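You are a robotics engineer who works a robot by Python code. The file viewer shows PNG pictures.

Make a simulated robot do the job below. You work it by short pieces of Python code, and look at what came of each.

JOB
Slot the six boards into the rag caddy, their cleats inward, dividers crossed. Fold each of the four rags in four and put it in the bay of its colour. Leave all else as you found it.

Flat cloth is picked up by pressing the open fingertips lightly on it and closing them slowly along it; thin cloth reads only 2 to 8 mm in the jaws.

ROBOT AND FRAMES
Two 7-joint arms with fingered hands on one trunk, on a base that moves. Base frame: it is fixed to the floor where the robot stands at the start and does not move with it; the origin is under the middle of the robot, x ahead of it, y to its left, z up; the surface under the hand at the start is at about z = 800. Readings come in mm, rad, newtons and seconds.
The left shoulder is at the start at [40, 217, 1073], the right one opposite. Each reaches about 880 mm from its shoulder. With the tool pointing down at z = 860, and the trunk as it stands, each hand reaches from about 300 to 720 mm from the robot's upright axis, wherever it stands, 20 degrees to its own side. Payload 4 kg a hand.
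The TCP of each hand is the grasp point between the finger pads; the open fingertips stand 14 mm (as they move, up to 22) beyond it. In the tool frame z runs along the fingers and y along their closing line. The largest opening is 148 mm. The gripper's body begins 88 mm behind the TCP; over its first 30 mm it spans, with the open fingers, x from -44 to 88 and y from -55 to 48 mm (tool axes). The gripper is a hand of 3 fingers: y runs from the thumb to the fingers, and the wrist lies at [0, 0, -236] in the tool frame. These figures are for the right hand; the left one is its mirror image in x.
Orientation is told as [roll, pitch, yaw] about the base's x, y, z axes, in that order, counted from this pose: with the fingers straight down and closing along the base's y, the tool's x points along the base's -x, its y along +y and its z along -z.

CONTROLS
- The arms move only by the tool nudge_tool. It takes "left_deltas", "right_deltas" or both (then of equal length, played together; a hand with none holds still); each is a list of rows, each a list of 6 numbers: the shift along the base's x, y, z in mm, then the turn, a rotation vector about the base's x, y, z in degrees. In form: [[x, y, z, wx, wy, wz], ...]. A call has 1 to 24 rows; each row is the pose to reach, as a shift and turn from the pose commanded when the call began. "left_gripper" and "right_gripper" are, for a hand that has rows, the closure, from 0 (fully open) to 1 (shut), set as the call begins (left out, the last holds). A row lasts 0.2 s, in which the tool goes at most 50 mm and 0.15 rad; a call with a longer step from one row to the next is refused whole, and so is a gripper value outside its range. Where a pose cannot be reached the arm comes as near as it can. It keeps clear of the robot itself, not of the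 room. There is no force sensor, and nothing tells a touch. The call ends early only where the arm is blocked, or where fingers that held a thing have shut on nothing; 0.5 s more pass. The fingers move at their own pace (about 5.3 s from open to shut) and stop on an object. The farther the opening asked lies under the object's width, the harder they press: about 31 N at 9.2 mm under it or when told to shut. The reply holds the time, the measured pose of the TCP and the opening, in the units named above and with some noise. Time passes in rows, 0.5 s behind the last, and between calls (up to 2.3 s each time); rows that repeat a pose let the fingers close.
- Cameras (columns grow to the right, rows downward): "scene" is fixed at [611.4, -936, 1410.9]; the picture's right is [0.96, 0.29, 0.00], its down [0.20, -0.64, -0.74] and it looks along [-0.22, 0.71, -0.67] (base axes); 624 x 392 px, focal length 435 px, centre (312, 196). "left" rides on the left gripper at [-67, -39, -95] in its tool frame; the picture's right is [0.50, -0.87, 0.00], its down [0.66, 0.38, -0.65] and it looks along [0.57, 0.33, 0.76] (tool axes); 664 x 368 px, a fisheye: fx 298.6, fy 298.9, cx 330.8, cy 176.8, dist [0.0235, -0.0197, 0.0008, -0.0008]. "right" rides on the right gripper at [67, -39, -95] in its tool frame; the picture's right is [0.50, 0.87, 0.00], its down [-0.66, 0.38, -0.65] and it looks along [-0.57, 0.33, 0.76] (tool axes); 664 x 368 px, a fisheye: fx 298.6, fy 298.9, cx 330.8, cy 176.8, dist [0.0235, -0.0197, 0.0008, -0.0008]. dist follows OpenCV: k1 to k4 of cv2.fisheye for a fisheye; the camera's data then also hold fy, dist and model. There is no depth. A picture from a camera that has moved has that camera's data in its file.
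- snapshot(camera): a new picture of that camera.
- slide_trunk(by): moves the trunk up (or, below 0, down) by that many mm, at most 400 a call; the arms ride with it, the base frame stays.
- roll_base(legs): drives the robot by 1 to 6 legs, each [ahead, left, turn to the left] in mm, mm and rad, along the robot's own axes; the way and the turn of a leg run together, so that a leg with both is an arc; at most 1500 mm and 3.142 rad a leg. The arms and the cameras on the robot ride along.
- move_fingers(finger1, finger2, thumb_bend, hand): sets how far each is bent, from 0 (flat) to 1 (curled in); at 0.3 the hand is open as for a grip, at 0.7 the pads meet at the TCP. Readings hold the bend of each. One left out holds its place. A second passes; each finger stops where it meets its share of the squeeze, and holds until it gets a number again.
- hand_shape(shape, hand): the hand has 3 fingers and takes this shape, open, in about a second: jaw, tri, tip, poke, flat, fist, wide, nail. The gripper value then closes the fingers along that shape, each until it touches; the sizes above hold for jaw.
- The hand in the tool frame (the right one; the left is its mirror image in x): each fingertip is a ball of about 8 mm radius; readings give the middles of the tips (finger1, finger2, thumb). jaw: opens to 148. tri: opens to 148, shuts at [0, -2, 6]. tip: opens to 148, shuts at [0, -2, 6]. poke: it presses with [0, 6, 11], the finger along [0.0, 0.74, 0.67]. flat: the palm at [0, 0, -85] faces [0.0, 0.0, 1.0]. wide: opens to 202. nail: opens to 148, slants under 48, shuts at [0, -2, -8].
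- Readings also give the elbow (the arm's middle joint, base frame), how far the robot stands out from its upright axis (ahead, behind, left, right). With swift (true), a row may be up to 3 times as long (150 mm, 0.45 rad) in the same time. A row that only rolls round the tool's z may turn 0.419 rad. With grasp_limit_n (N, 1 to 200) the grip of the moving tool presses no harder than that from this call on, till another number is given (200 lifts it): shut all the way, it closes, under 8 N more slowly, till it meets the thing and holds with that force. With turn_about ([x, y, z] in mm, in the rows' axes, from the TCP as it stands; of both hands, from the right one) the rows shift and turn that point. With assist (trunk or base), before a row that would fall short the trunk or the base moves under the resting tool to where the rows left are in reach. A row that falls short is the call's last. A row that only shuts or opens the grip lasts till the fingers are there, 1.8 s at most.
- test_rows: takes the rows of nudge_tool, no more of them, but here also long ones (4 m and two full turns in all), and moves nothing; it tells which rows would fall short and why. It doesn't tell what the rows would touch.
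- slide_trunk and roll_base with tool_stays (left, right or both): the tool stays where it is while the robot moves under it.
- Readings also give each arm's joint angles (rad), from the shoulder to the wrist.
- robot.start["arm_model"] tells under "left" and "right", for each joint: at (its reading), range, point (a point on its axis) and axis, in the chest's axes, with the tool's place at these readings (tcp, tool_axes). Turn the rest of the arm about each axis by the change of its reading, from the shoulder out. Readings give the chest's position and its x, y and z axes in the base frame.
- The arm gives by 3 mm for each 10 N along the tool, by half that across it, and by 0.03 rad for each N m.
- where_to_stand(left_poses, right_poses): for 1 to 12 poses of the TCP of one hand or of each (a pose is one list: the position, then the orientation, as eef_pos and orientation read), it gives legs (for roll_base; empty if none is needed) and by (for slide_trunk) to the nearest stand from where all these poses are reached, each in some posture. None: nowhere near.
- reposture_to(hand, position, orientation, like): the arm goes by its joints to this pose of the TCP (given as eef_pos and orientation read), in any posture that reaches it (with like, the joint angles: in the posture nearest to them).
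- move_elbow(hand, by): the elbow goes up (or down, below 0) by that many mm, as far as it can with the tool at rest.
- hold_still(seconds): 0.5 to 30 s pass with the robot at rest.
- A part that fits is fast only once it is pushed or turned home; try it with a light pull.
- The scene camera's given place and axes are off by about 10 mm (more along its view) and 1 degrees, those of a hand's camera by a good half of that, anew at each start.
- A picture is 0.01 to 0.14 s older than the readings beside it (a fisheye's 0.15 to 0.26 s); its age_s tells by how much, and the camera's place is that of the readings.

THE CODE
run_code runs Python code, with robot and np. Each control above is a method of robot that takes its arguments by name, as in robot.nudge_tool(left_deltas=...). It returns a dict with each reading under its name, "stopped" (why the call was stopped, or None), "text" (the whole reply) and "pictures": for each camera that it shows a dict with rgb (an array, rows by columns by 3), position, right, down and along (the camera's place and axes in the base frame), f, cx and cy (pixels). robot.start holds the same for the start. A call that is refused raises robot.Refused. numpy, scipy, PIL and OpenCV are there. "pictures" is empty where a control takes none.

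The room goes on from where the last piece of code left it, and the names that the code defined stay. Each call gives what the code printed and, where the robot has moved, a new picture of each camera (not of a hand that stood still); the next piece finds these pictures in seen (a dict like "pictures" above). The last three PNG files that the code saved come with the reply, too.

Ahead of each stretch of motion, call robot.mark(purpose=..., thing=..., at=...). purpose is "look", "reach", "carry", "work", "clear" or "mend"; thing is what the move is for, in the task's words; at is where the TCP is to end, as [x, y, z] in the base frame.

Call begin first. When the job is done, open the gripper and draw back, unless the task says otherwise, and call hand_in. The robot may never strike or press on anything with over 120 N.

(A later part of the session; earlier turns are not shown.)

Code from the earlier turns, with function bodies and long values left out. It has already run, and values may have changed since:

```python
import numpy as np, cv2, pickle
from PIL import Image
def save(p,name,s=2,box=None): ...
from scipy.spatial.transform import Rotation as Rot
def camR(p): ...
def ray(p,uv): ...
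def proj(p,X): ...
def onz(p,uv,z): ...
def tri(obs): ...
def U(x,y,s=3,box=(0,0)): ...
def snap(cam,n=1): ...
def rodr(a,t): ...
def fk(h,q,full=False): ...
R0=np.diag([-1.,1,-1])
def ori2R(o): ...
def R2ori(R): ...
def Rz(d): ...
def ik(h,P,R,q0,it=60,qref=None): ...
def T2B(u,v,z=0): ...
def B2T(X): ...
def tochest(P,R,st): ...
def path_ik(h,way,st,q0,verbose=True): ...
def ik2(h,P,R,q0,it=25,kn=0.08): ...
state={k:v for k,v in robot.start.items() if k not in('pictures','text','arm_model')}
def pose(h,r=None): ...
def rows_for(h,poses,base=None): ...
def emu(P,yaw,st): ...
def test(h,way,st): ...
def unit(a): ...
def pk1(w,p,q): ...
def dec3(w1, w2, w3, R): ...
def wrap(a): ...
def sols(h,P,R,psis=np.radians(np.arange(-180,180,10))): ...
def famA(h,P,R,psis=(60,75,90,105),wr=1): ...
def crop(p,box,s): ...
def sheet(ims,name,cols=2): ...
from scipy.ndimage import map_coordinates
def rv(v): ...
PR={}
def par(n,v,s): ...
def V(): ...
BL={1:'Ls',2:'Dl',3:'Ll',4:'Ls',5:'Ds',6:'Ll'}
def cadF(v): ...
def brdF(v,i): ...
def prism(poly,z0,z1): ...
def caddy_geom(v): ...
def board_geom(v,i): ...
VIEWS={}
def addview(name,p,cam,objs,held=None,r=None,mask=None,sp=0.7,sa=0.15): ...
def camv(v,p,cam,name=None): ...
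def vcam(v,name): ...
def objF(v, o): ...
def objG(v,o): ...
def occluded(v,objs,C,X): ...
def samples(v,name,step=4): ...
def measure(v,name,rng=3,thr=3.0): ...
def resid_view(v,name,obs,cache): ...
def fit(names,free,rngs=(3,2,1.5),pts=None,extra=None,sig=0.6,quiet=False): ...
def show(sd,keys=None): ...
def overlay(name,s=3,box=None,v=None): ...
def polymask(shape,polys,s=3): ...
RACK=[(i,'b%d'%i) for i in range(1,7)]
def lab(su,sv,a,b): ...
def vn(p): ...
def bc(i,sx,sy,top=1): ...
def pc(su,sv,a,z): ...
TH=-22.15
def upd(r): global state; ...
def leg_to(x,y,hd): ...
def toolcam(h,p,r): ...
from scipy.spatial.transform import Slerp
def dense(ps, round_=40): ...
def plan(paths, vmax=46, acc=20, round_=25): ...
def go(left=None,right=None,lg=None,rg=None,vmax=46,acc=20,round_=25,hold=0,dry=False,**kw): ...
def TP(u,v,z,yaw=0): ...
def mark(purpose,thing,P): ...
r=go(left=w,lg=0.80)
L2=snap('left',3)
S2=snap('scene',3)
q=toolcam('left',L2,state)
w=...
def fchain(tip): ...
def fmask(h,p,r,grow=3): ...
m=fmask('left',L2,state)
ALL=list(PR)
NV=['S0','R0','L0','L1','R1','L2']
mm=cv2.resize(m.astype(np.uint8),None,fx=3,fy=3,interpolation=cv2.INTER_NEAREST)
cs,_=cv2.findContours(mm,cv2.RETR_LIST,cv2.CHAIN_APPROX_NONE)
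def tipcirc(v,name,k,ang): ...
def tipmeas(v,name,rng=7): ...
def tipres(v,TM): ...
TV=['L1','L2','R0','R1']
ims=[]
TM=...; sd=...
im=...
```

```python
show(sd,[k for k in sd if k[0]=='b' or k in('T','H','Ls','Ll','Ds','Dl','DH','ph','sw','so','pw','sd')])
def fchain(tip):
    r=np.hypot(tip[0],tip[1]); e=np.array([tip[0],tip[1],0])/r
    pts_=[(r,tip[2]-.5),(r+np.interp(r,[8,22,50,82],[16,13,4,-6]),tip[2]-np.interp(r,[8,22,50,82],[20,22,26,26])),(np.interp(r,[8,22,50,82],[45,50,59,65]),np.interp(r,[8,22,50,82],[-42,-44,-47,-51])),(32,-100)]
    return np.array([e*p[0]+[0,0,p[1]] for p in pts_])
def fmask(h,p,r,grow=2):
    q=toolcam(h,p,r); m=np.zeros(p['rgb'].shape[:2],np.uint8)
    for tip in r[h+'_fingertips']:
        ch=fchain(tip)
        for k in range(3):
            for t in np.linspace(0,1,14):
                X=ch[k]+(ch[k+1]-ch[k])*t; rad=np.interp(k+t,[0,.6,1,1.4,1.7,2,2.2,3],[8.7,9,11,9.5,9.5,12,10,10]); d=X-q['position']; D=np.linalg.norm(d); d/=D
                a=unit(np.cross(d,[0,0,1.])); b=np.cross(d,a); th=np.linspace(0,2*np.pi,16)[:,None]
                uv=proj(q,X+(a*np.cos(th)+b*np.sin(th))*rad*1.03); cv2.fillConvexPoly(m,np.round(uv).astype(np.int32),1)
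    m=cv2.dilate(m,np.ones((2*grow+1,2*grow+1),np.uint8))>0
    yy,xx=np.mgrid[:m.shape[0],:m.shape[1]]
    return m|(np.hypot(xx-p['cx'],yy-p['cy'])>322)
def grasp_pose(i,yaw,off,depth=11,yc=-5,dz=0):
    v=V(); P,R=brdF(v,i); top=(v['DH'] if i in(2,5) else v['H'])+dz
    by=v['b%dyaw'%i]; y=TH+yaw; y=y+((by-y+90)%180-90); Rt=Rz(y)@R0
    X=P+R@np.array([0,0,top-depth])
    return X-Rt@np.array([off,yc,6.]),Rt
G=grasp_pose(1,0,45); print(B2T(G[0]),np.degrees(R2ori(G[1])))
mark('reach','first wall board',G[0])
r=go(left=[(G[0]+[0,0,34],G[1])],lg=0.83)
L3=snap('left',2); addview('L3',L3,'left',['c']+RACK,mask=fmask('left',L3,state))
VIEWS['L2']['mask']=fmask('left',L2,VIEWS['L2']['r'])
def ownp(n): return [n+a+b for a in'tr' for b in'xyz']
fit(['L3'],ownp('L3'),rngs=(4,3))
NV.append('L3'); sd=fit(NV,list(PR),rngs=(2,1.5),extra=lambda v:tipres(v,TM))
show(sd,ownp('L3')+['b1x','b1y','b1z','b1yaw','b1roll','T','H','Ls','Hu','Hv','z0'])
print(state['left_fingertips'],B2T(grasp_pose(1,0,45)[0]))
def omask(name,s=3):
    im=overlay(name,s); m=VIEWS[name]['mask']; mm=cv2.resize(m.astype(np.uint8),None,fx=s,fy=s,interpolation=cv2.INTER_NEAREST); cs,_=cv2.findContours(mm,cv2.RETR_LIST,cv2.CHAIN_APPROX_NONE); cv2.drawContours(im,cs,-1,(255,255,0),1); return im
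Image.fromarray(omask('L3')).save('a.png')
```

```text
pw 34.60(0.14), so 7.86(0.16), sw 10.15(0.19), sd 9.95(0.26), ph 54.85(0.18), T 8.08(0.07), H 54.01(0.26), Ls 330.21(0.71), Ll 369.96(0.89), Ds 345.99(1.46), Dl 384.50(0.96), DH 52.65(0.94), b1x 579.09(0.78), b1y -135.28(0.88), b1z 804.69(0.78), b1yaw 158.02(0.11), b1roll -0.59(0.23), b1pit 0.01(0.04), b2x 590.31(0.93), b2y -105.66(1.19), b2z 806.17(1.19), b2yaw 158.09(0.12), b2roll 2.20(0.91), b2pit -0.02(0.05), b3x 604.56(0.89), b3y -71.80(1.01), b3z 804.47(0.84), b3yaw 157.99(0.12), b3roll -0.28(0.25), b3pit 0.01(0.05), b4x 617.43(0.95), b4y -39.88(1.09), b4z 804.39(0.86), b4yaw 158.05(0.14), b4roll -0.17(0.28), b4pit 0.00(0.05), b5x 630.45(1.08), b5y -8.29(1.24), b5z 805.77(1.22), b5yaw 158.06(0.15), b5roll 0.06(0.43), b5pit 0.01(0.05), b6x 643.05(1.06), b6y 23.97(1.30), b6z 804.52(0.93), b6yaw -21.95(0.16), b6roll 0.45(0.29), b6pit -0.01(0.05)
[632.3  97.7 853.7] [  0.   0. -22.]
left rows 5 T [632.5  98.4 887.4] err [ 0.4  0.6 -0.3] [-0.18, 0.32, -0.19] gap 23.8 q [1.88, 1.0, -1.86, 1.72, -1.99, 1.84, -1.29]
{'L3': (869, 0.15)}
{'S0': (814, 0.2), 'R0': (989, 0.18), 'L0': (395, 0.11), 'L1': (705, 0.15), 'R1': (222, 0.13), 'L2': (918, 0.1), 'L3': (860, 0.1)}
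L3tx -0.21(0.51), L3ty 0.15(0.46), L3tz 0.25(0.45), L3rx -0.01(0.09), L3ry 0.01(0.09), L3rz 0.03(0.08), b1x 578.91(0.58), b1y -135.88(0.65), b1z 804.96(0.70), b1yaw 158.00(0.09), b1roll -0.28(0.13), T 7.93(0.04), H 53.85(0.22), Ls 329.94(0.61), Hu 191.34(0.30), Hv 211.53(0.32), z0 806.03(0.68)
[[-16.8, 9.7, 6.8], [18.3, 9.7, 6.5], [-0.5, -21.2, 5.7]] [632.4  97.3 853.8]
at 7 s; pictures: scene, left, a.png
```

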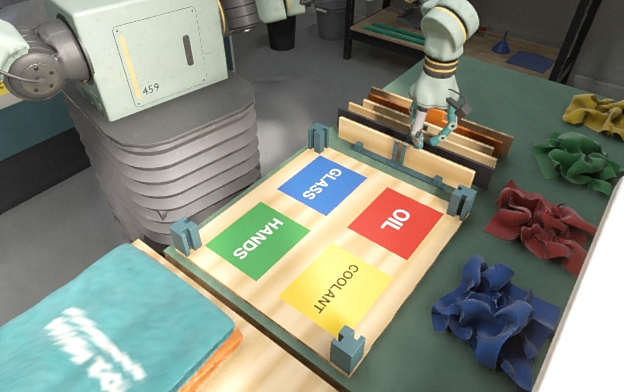

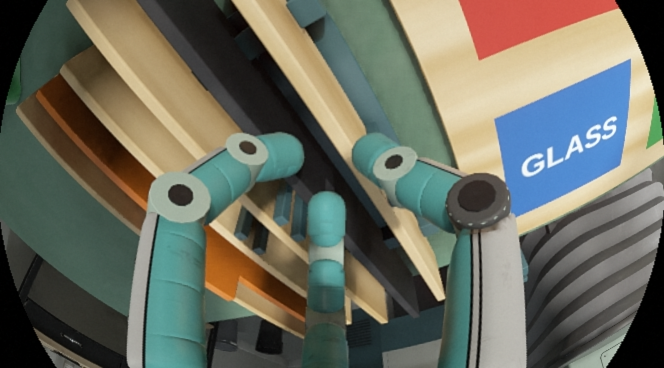

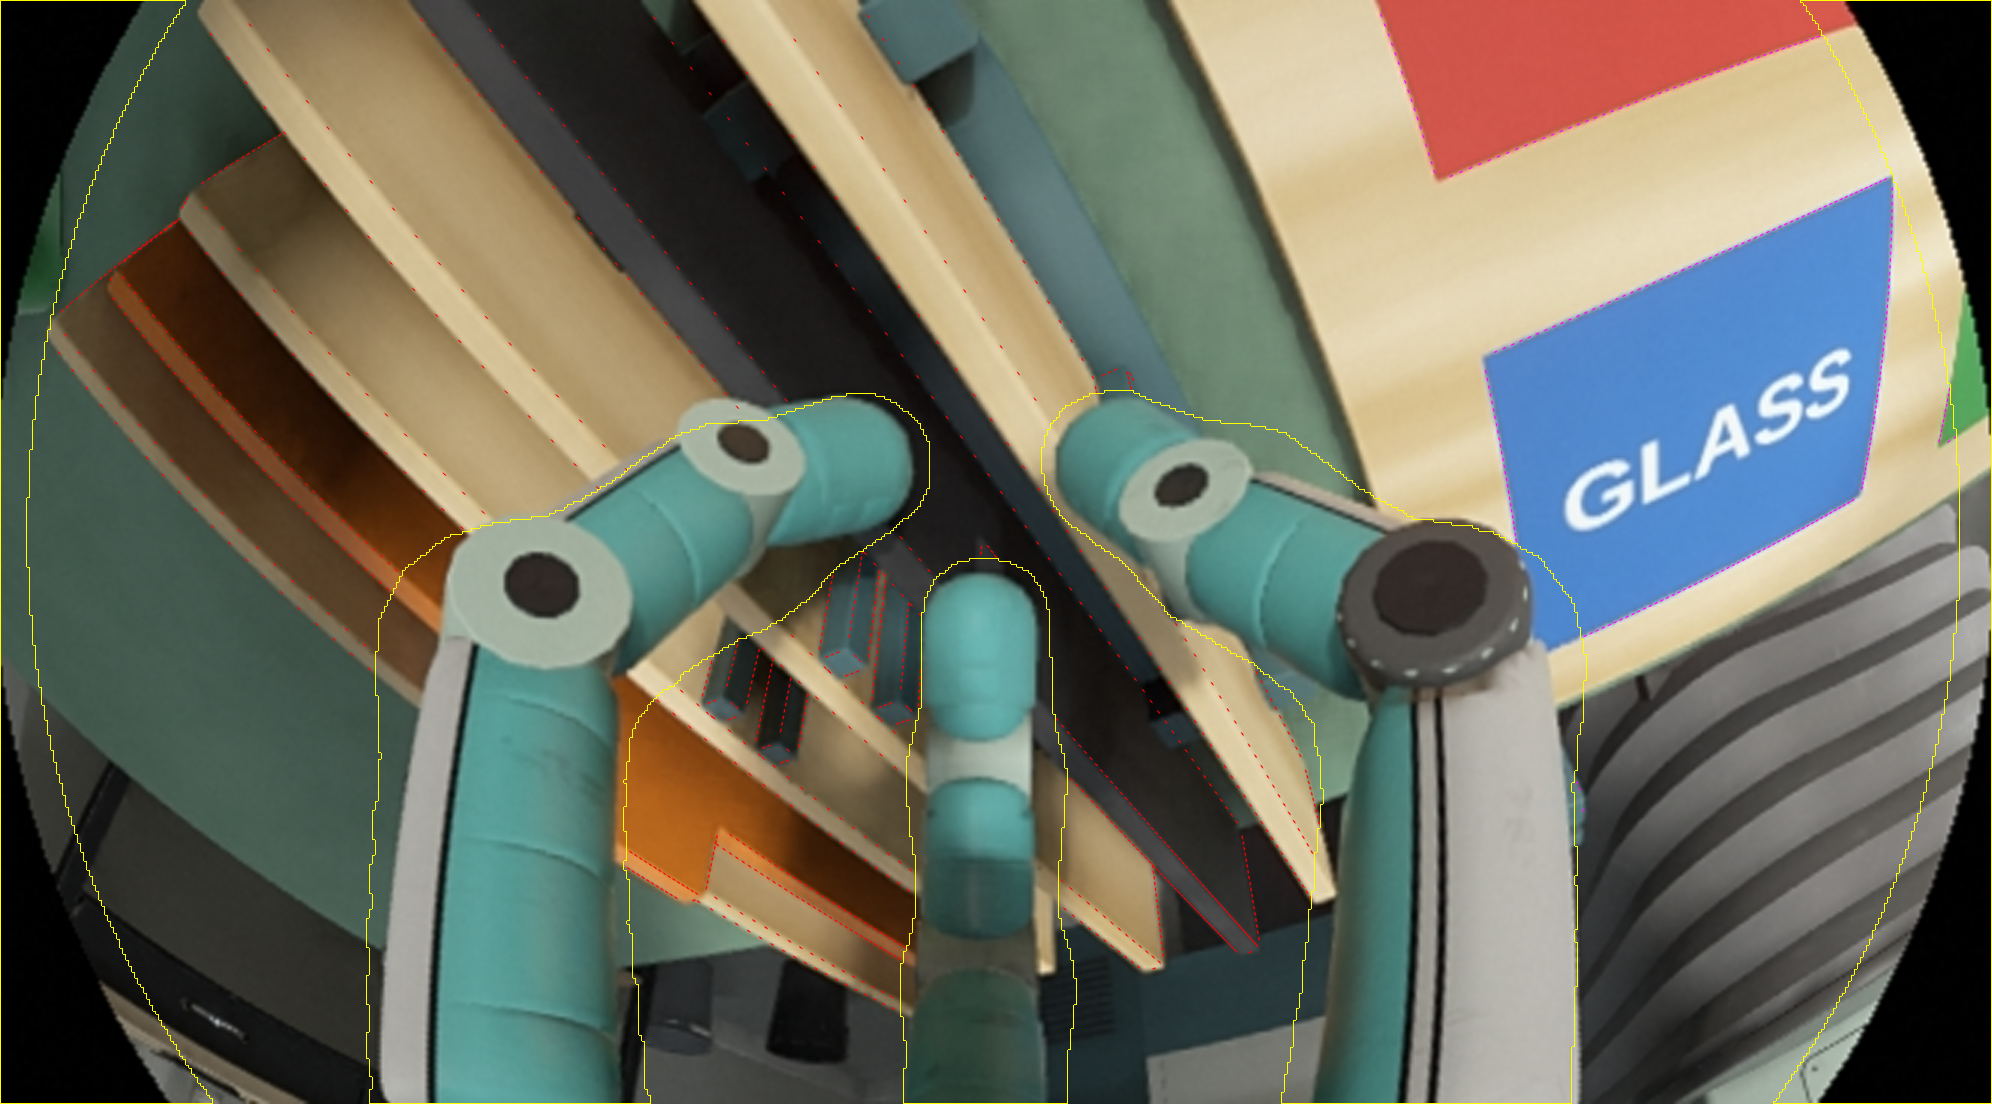

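```python
q=toolcam('left',L3,state)
for x in (250,230,210,185,165,140,120,100,-40,-60,-80):
    print(x,(proj(q,[[x,0,-5],[x,-8,-5],[x,-8,49],[x,-8,60]])*3).round().tolist())
```

```text
250 [[1344.0, 1028.0], [1367.0, 1021.0], [1338.0, 888.0], [1332.0, 862.0]]
230 [[1334.0, 1015.0], [1357.0, 1008.0], [1328.0, 868.0], [1321.0, 841.0]]
210 [[1322.0, 1000.0], [1347.0, 994.0], [1316.0, 846.0], [1309.0, 819.0]]
185 [[1305.0, 980.0], [1332.0, 972.0], [1298.0, 815.0], [1292.0, 786.0]]
165 [[1289.0, 960.0], [1317.0, 952.0], [1283.0, 787.0], [1276.0, 757.0]]
140 [[1266.0, 932.0], [1297.0, 923.0], [1260.0, 746.0], [1253.0, 715.0]]
120 [[1243.0, 904.0], [1276.0, 895.0], [1239.0, 709.0], [1232.0, 677.0]]
100 [[1217.0, 872.0], [1253.0, 861.0], [1214.0, 667.0], [1207.0, 634.0]]
-40 [[797.0, 345.0], [856.0, 312.0], [903.0, 160.0], [909.0, 141.0]]
-60 [[687.0, 203.0], [747.0, 163.0], [834.0, 58.0], [845.0, 45.0]]
-80 [[573.0, 54.0], [631.0, 6.0], [763.0, -46.0], [779.0, -52.0]]
at 7 s; pictures: none, as the robot has not moved
```

```python
G=grasp_pose(1,0,45)
r=go(left=[G],acc=12)
def grip(h,val,n=1,**kw):
    r=upd(robot.nudge_tool(**{h+'_deltas':[[0,0,0,0,0,0]]*n,h+'_gripper':float(val)},**kw)); print('gap',state[h+'_finger_gap'],state[h+'_fingertips'],B2T(state[h+'_eef_pos'])); return r
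r=grip('left',1.0)
def cpy(src,dst,sig=(3,3,3,1.5,3,1)):
    for a,s in zip(('x','y','z','yaw','roll','pit'),sig): par(dst+a,PR[src+a][0],s)
def bp(pre): return [pre+a for a in('x','y','z','yaw','roll','pit')]
def intool(pre,name):
    v=V(); w=VIEWS[name]; h=w['cam']; P,R=pose(h,w['r']); c0=camv(v,w['p'],h); c1=vcam(v,name)
    D=camR(c1).T@camR(c0); Pt=c1['position']+D@(P-c0['position']); Rt=D@R   # tool pose as the picture tells it
    Pb,Rb=objF(v,(0,pre)); return (Pb-Pt)@Rt,Rt.T@Rb,(Pt,Rt)
L4=snap('left',2); cpy('b1','g1'); addview('L4',L4,'left',['c',(1,'g1')]+RACK[1:],mask=fmask('left',L4,state))
sd=fit(['L4'],ownp('L4')+bp('g1'),rngs=(5,3,2,1.5)); show(sd); show(sd,bp('b1'))
p,Rb,_=intool('g1','L4'); print(p,Rot.from_matrix(Rb).as_euler('xyz',degrees=True))
Image.fromarray(omask('L4')).save('a.png')
```

```text
left rows 3 T [632.5  97.  854.6] err [-0.  -0.3  0.8] [0.06, -0.15, 0.4] gap 23.8 q [1.81, 1.0, -1.85, 1.74, -2.01, 1.77, -1.23]
gap 9.8 [[-5.8, 4.8, 3.8], [3.0, 5.1, 4.3], [-0.4, -12.7, 5.1]] [632.1  96.7 853.9]
{'L4': (712, 0.16)}
L4tx 0.03(0.09), L4ty -0.41(0.08), L4tz 0.26(0.07), L4rx -0.10(0.03), L4ry -0.12(0.02), L4rz -0.01(0.01), g1x 579.19(0.67), g1y -134.94(0.41), g1z 805.70(0.51), g1yaw 157.90(0.12), g1roll -0.04(0.15), g1pit 0.56(0.26)
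b1x 578.91(0.00), b1y -135.88(0.00), b1z 804.96(0.00), b1yaw 158.00(0.00), b1roll -0.28(0.00), b1pit 0.02(0.00)
[45.  -3.3 47.8] [-179.8   -0.5    0.4]
at 10 s; pictures: scene, left, a.png
```

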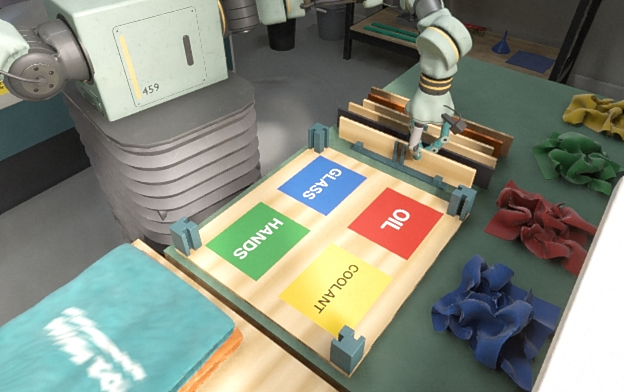

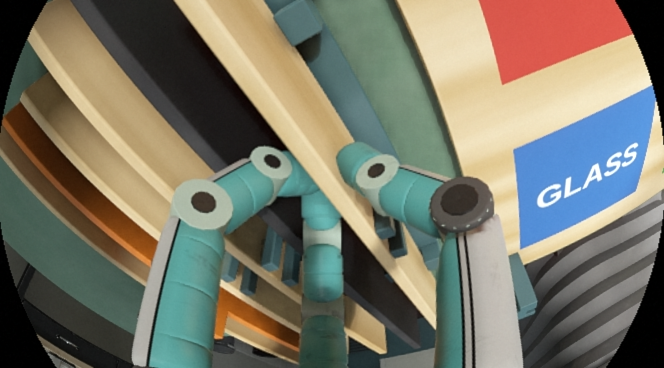

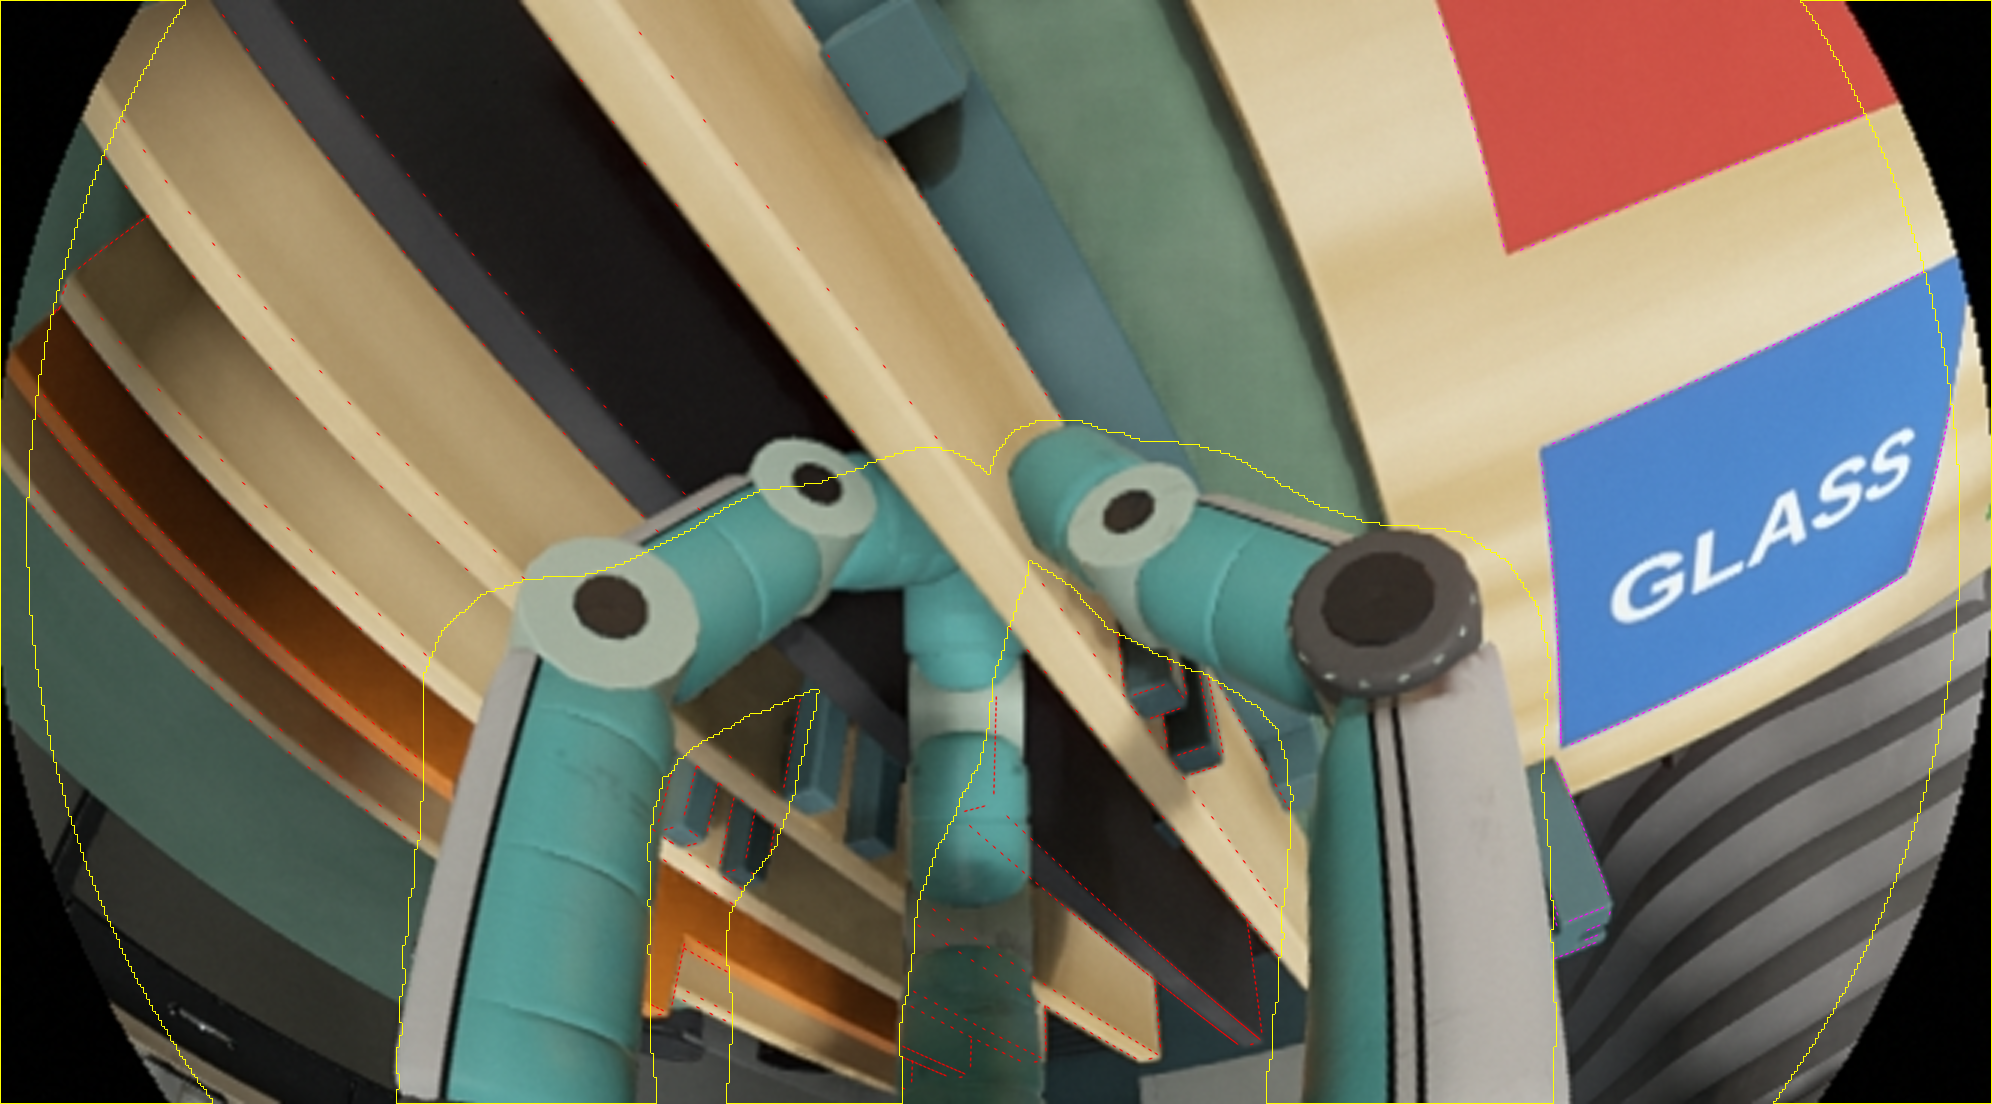

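```python
def samples(v,name,step=4):
    w=VIEWS[name]; p=vcam(v,name); out=[]; Hh,Ww=w['img'].shape[:2]; tt=np.linspace(0,1,41)
    for o in w['objs']:
        P,R=objF(v,o); E=objG(v,o)[0]@R.T+P
        UV=proj(p,(E[:,:1]+(E[:,1:]-E[:,:1])*tt[None,:,None]).reshape(-1,3)).reshape(len(E),-1,2)
        CL=np.c_[np.zeros(len(E)),np.cumsum(np.linalg.norm(np.diff(UV,axis=1),axis=2),axis=1)]
        ks=[];ts=[]
        for k in range(len(E)):
            l=CL[k,-1]
            if l<5 or l>5000: continue
            st=step*(1 if l<200 else 1.5); n=int(max(1,(l-4)//st)); t=np.interp(2.5+(l-5)*(np.arange(n)+.5)/n,CL[k],tt)
            ks+=[k]*n; ts+=list(t)
        if not ks: continue
        ks=np.array(ks);ts=np.array(ts); X=E[ks,0]+(E[ks,1]-E[ks,0])*ts[:,None]
        uv=proj(p,X); D=E[ks,1]-E[ks,0]; D/=np.linalg.norm(D,axis=1,keepdims=True)
        tg=proj(p,X+D*0.5)-uv; tg/=np.linalg.norm(tg,axis=1,keepdims=True)+1e-12
        ok=(uv[:,0]>3)&(uv[:,0]<Ww-4)&(uv[:,1]>3)&(uv[:,1]<Hh-4)&((X-p['position'])@p['along']>0)
        ok&=~occluded(v,w['objs'],p['position'],X)
        if w['mask'] is not None:
            ii=np.clip(np.round(uv).astype(int),0,[Ww-1,Hh-1]); ok&=~w['mask'][ii[:,1],ii[:,0]]
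        out.append((o,ks[ok],ts[ok],uv[ok],tg[ok]))
    return out
def fchain(tip,e):
    tip=np.array(tip,float); r=tip@e; lat=tip-e*r; lat[2]=0
    pts_=[(r,tip[2]-.5,1),(r+np.interp(r,[8,22,50,82],[17,14,4,-6]),tip[2]-np.interp(r,[8,22,50,82],[19,21,26,26]),.8),(np.interp(r,[8,22,50,82],[44,50,59,65]),np.interp(r,[8,22,50,82],[-42,-44,-47,-51]),.5),(32,-100,0)]
    return np.array([e*p[0]+[0,0,p[1]]+lat*p[2] for p in pts_])
def fdirs(h):
    s=1 if h=='right' else -1
    return [np.array([s*.866,.5,0]),np.array([-s*.866,.5,0]),np.array([0,-1.,0])]
def finger_spheres(h,r):
    out=[]
    for tip,e in zip(r[h+'_fingertips'],fdirs(h)):
        ch=fchain(tip,e)
        for k in range(3):
            for t in np.linspace(0,1,14):
                out.append((ch[k]+(ch[k+1]-ch[k])*t,np.interp(k+t,[0,.6,1,1.4,1.7,2,2.2,3],[8.7,9,11,9.5,9.5,12,9.5,9.5])))
    return out
def paint(m,q,sph):
    th=np.linspace(0,2*np.pi,16)[:,None]
    for X,rad in sph:
        d=unit(X-q['position'])
        if d@q['along']<0.1: continue
        a=unit(np.cross(d,[0.01,0,1.])); b=np.cross(d,a)
        cv2.fillConvexPoly(m,np.round(proj(q,X+(a*np.cos(th)+b*np.sin(th))*rad*1.03)).astype(np.int32),1)
def arm_spheres(h,r):
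    P,R=pose(h,r); s=[(P+R@X,rad) for X,rad in finger_spheres(h,r)]
    s+=[(P+R@[0,0,z],rad) for z,rad in((-115,48),(-140,42),(-170,36),(-200,45),(-236,55))]
    s+=[(P+R@[(1 if h=='right' else -1)*x,-x*.58,z],20) for x,z in((72,-105),(55,-125))]
    W=P+R@[0,0,-236]; E=np.array(r[h+'_elbow'])
    return s+[(W+(E-W)*t,52) for t in np.linspace(0,1,10)]
def fmask(h,p,r,grow=2):
    m=np.zeros(p['rgb'].shape[:2],np.uint8); q=camv(V(),p,h)
    if h!='scene': paint(m,toolcam(h,p,r),finger_spheres(h,r))
    for o in('left','right'):
        if o!=h: paint(m,q,arm_spheres(o,r))
    m=cv2.dilate(m,np.ones((2*grow+1,2*grow+1),np.uint8))>0
    yy,xx=np.mgrid[:m.shape[0],:m.shape[1]]
    return m|(np.hypot(xx-p['cx'],yy-p['cy'])>322) if h!='scene' else m
VIEWS['L4']['mask']=fmask('left',L4,state); PR['g1pit'][2]=0.1;PR['g1z'][2]=0.3
sd=fit(['L4'],ownp('L4')+bp('g1'),rngs=(2,1.5)); show(sd)
HELD=intool('g1','L4')[:2]; print(HELD[0],Rot.from_matrix(HELD[1]).as_euler('xyz',degrees=True))
def slotF(which):
    v=V(); P,R=cadF(v); du=v['Hu']-v['so']-v['sw']/2; dv=v['Hv']-v['so']-v['sw']/2
    x,y,yaw={'L':(0,dv,180),'R':(0,-dv,0),'N':(-du,0,-90),'F':(du,0,90),'Dl':(0,0,90),'Dl2':(0,0,-90),'Ds':(0,0,180),'Ds2':(0,0,0)}[which]
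    return P+R@[x,y,0],R@Rz(yaw)
def tool_for(Pb,Rb,held):
    Rt=Rb@held[1].T; return Pb-Rt@held[0],Rt
SL=slotF('L'); H1=tool_for(SL[0]+[0,0,55+12],SL[1],HELD); P,R=pose('left')
mark('carry','first wall board',tool_for(*SL,HELD)[0])
r=go(left=[(P+[0,0,70],R),H1],vmax=30,acc=10,round_=15)
```

```text
{'L4': (919, 0.19)}
L4tx 0.01(0.08), L4ty -0.21(0.06), L4tz 0.25(0.08), L4rx -0.02(0.02), L4ry -0.10(0.02), L4rz -0.01(0.01), g1x 578.27(0.37), g1y -134.58(0.23), g1z 805.31(0.25), g1yaw 158.15(0.05), g1roll 0.18(0.10), g1pit 0.12(0.09)
[46.  -3.3 48.2] [-179.6    0.     0.2]
left rows 7 T [633.9  28.6 921.5] err [0.5 0.  0.3] [0.17, 0.08, 0.12] gap 9.8 q [1.91, 0.84, -1.8, 1.71, -1.97, 1.91, -1.17]
at 12 s; pictures: scene, left
```

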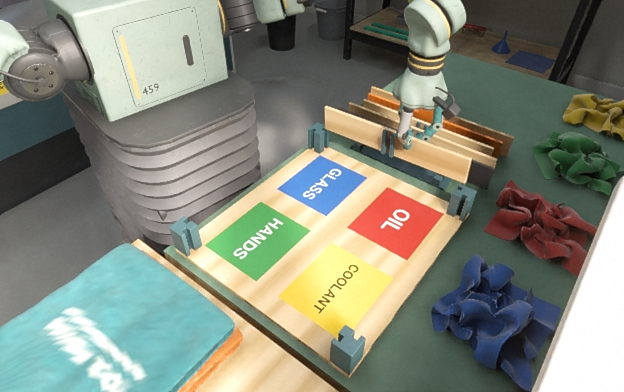

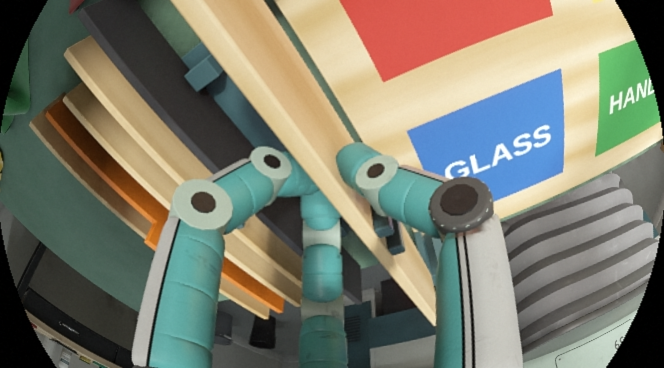

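```python
CNT=[0]
PLACED=[]; INRACK=[2,3,4,5,6]
def setpose(pre,Pb,Rb,sig=(3,3,3,1.5,3,3)):
    e=Rot.from_matrix(Rb).as_euler('xyz',degrees=True)
    for a,val,s in zip(('x','y','z','yaw','roll','pit'),(*Pb,e[2],e[0],e[1]),sig): par(pre+a,val,s)
def report(i,pre,which):
    v=V(); Pb,Rb=objF(v,(0,pre)); Ps,Rs=slotF(which); Lh=v[BL[i]]/2
    e=np.array([(Pb+Rb@[s*Lh,0,0]-Ps)@Rs for s in(1,-1)])-[[Lh,0,0],[-Lh,0,0]]
    print('bottom ends vs slot (along, across, up): +x',e[0].round(2).tolist(),' -x',e[1].round(2).tolist(),' roll/pitch/yaw',Rot.from_matrix(Rs.T@Rb).as_euler('xyz',degrees=True).round(2).tolist()); return e
def look(i,which,held,rngs=(8,5,3,2,1.5),cams=('left','scene'),pic=True):
    CNT[0]+=1; k=CNT[0]; pre='h%d_'%k; P,R=pose('left'); setpose(pre,P+R@held[0],R@held[1])
    objs=['c',(i,pre)]+[(j,'b%d'%j) for j in INRACK if j!=i]+PLACED; names=[]; free=bp(pre)
    for c in cams:
        p=snap(c,3); n=c[0].upper()+'v%d_'%k; addview(n,p,c,objs,mask=fmask(c,p,state)); names.append(n)
        if c!='scene': free+=ownp(n)
    fit(names[:1],ownp(names[0])+bp(pre),rngs=rngs[:-2],quiet=True)
    sd=fit(names,free,rngs=rngs[-3:]); show(sd)
    hp,hR,Tt=intool(pre,names[0]); print('in tool',hp.round(2).tolist(),Rot.from_matrix(hR).as_euler('xyz',degrees=True).round(2).tolist(),'tips',state['left_fingertips'])
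    if which: report(i,pre,which)
    if pic:
        Image.fromarray(omask(names[0])).save('a.png')
        if 'scene' in cams:
            c=proj(vcam(V(),names[1]),objF(V(),(0,pre))[0])[0].astype(int); x0=int(np.clip(c[0]-130,0,364));y0=int(np.clip(c[1]-100,0,202))
            Image.fromarray(overlay(names[1],7,(x0,y0,x0+260,y0+190))).save('b.png')
    return pre,(hp,hR),names
pre,HELD,nm=look(1,'L',HELD)
```

```text
{'Lv1_': (854, 0.14), 'Sv1_': (687, 0.21)}
h1_x 556.87(0.36), h1_y -193.34(0.27), h1_z 869.79(0.34), h1_yaw 157.10(0.09), h1_roll -0.22(0.10), h1_pit 2.85(0.19), Lv1_tx -3.38(0.13), Lv1_ty 0.84(0.11), Lv1_tz 0.96(0.08), Lv1_rx -0.16(0.03), Lv1_ry -0.10(0.02), Lv1_rz -0.13(0.02)
in tool [45.54, -1.78, 51.91] [-179.49, -3.04, 1.3] tips [[-5.8, 4.8, 3.8], [3.0, 5.1, 4.3], [-0.4, -12.7, 5.1]]
bottom ends vs slot (along, across, up): +x [-1.46, -8.65, 55.56]  -x [-1.01, -2.94, 71.97]  roll/pitch/yaw [-0.22, 2.85, -0.99]
at 12 s; pictures: a.png, b.png
```

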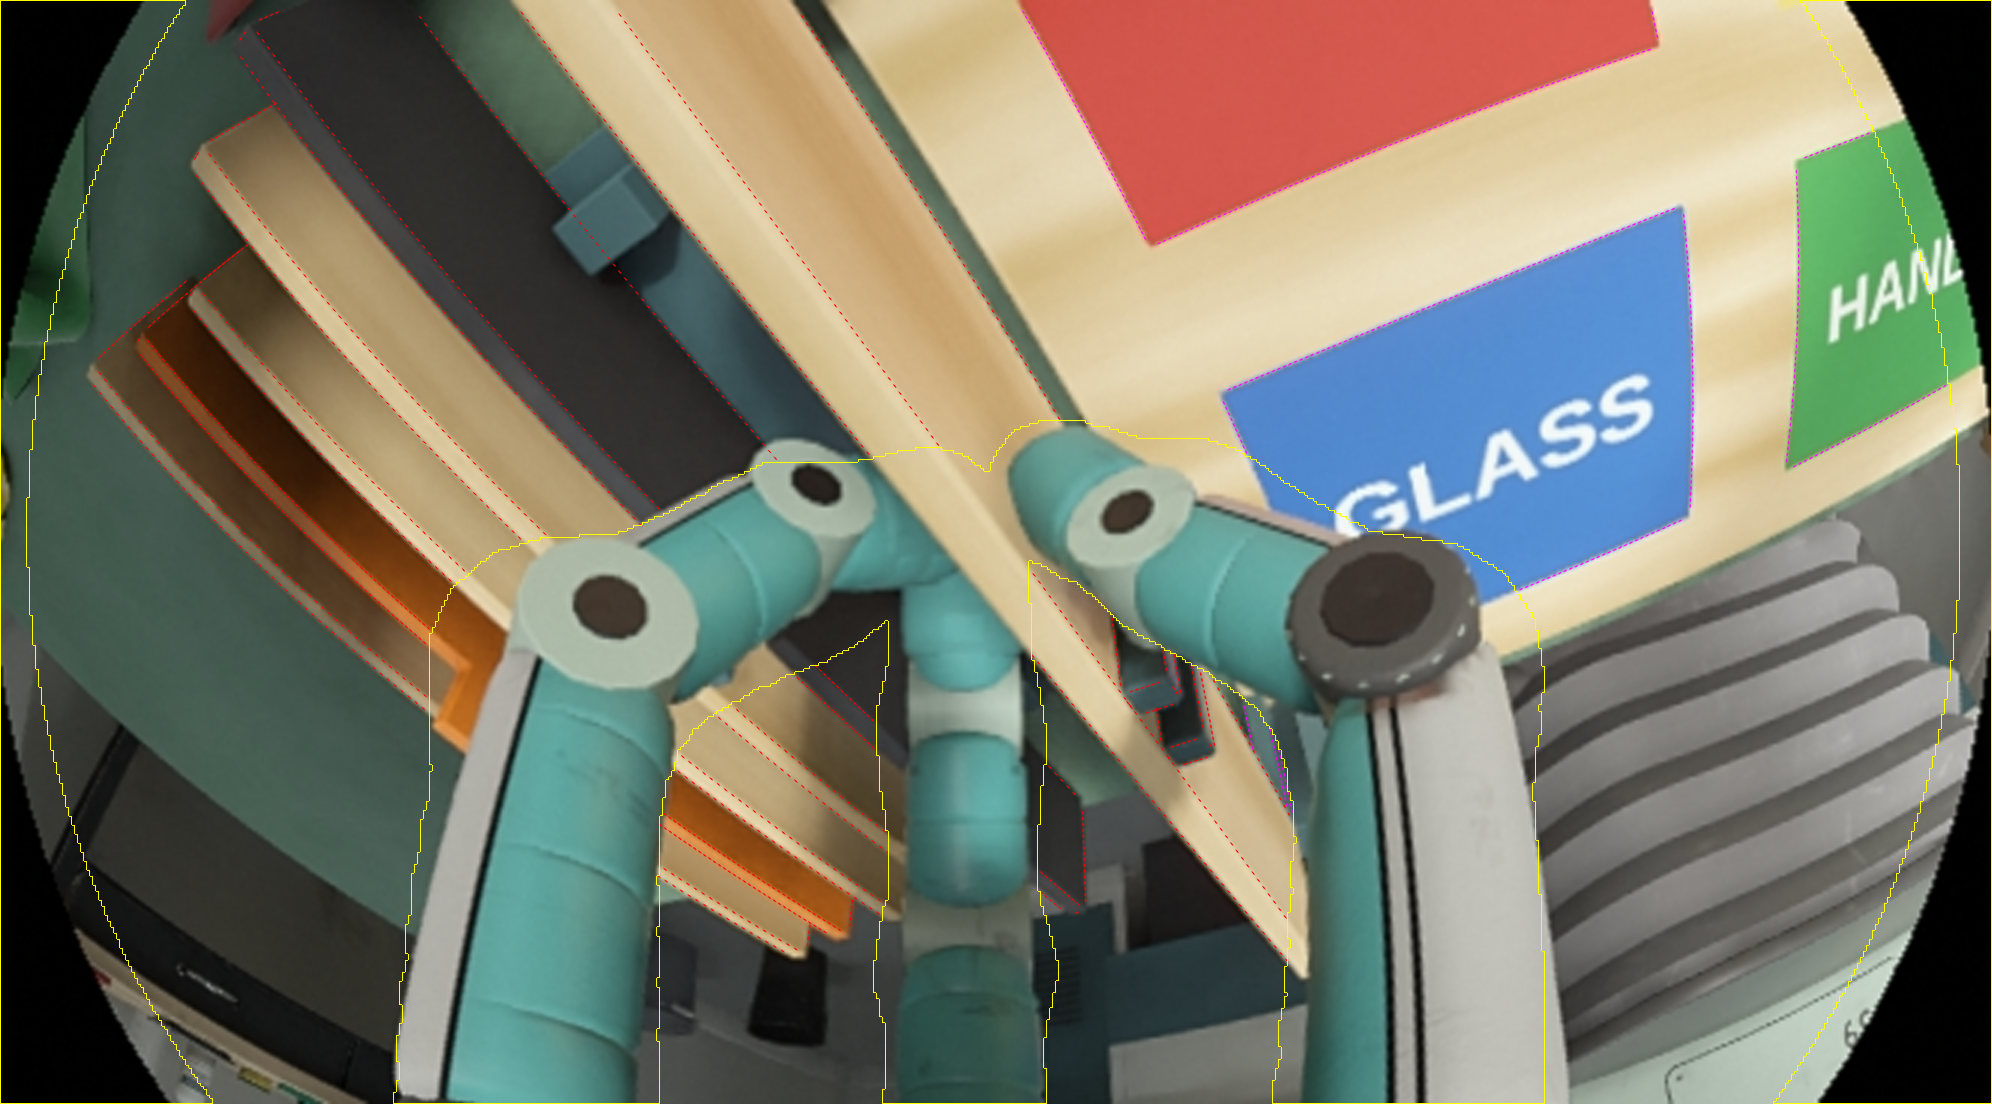

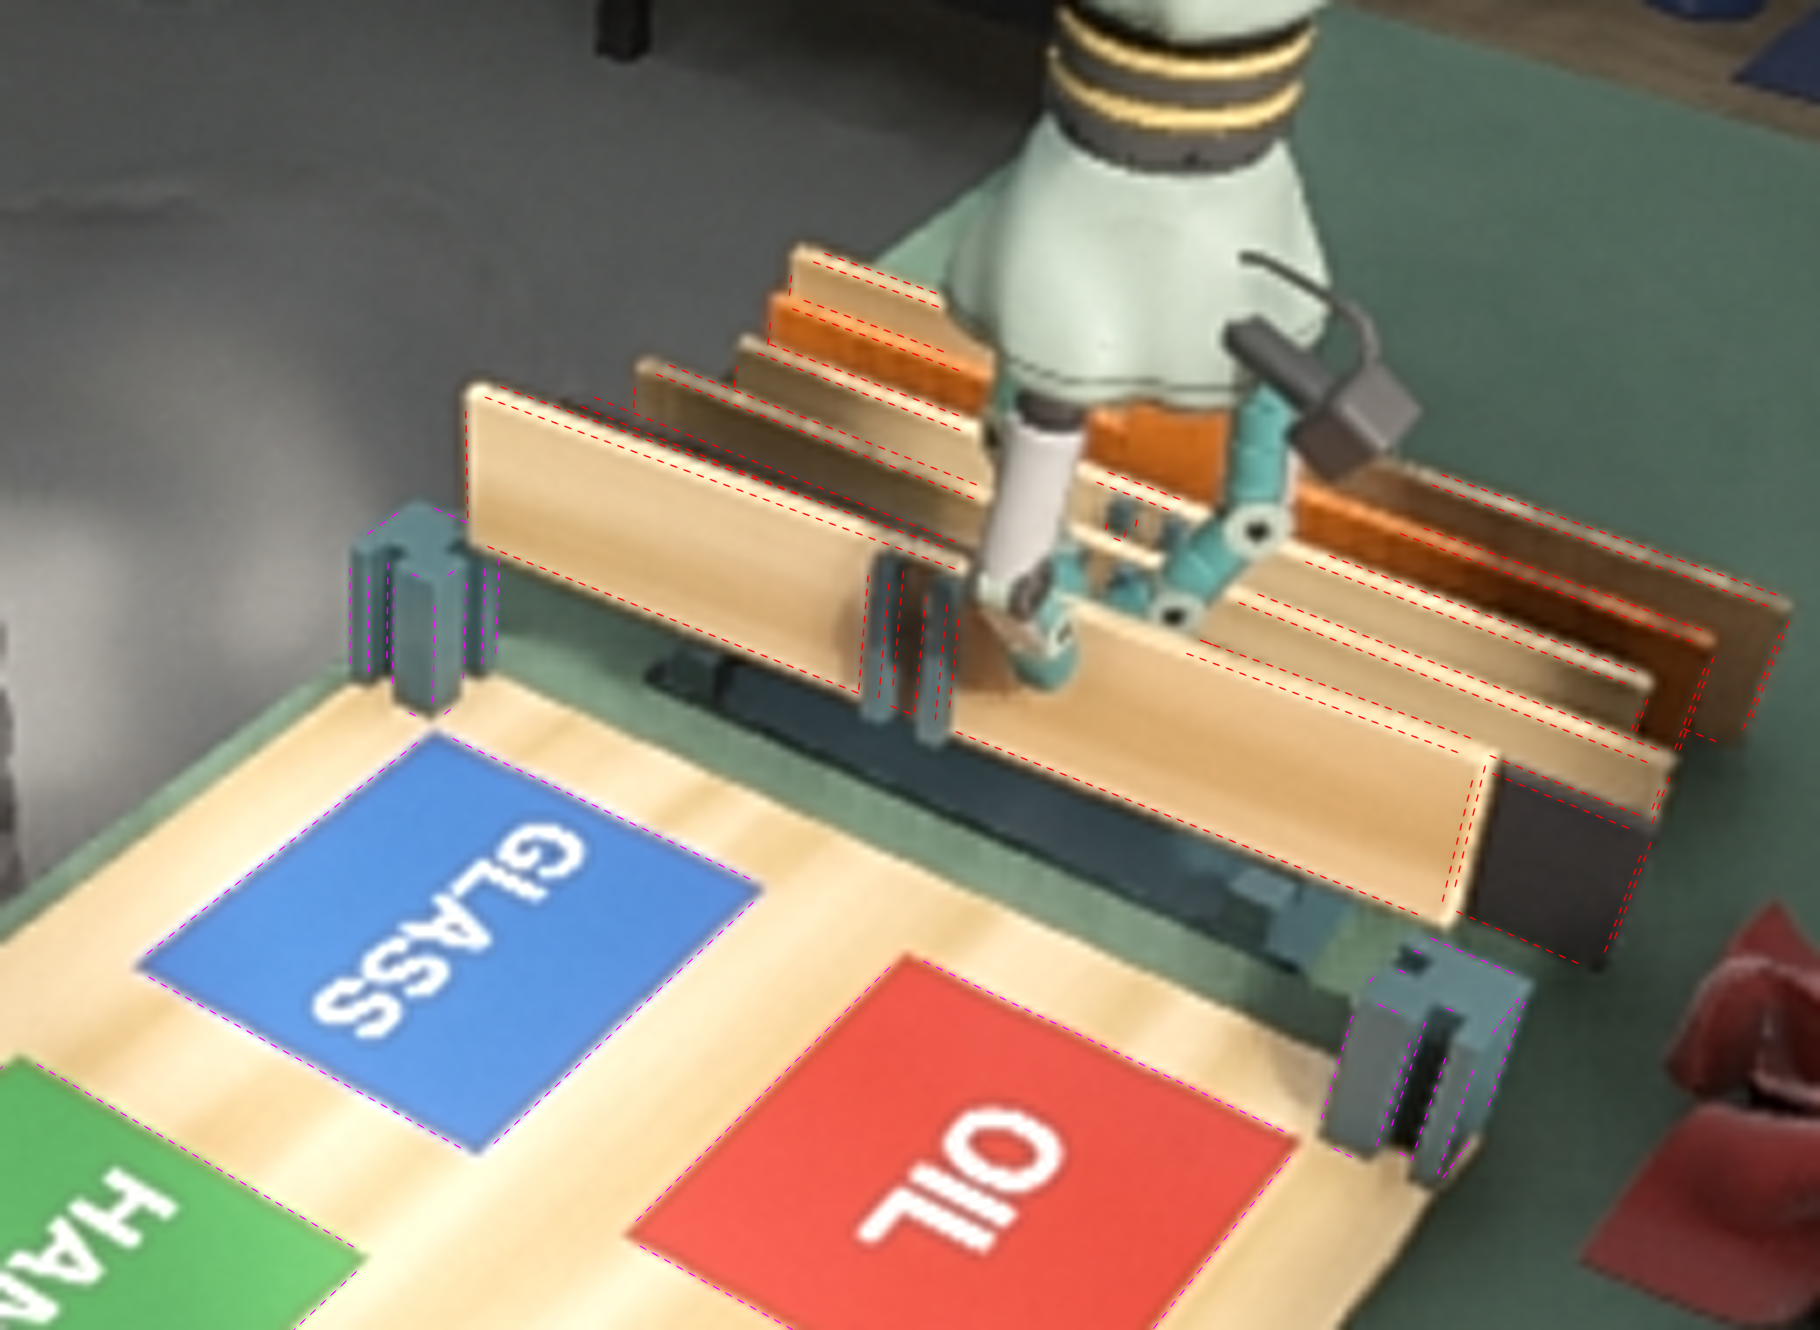

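```python
import copy
PRsave=copy.deepcopy(PR); show({},['cx','cy','cyaw'])
for k,s in(('cx',5),('cy',5),('cyaw',2)): par(k,PR[k][0],s)
sd=fit(nm,bp(pre)+ownp(nm[0])+['cx','cy','cyaw'],rngs=(4,3,2,1.5)); show(sd); report(1,pre,'L')
hp,hR,Tt=intool(pre,nm[0]); print('in tool',hp.round(2).tolist(),Rot.from_matrix(hR).as_euler('xyz',degrees=True).round(2).tolist())
Sn=VIEWS[nm[1]]['p']
sheet([crop(S2,(295,110,365,180),12),crop(Sn,(295,110,365,180),12),crop(S2,(425,160,495,230),12),crop(Sn,(425,160,495,230),12)],'a.png')
d=np.clip(128+3*(Sn['rgb'].astype(float)-S2['rgb']),0,255).astype(np.uint8); save(d,'b.png',3)
```

```text
cx 479.44(0.00), cy -382.55(0.00), cyaw -21.91(0.00)
{'Lv1_': (856, 0.14), 'Sv1_': (687, 0.21)}
h1_x 556.85(0.36), h1_y -193.37(0.27), h1_z 869.75(0.34), h1_yaw 157.10(0.09), h1_roll -0.20(0.10), h1_pit 2.85(0.19), Lv1_tx -3.36(0.14), Lv1_ty 0.82(0.13), Lv1_tz 0.89(0.10), Lv1_rx -0.15(0.03), Lv1_ry -0.10(0.02), Lv1_rz -0.13(0.02), cx 479.42(0.09), cy -382.63(0.09), cyaw -21.92(0.02)
bottom ends vs slot (along, across, up): +x [-1.39, -8.64, 55.53]  -x [-0.93, -3.05, 71.92]  roll/pitch/yaw [-0.2, 2.85, -0.97]
in tool [45.59, -1.77, 51.99] [-179.47, -3.03, 1.3]
at 12 s; pictures: a.png, b.png
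```

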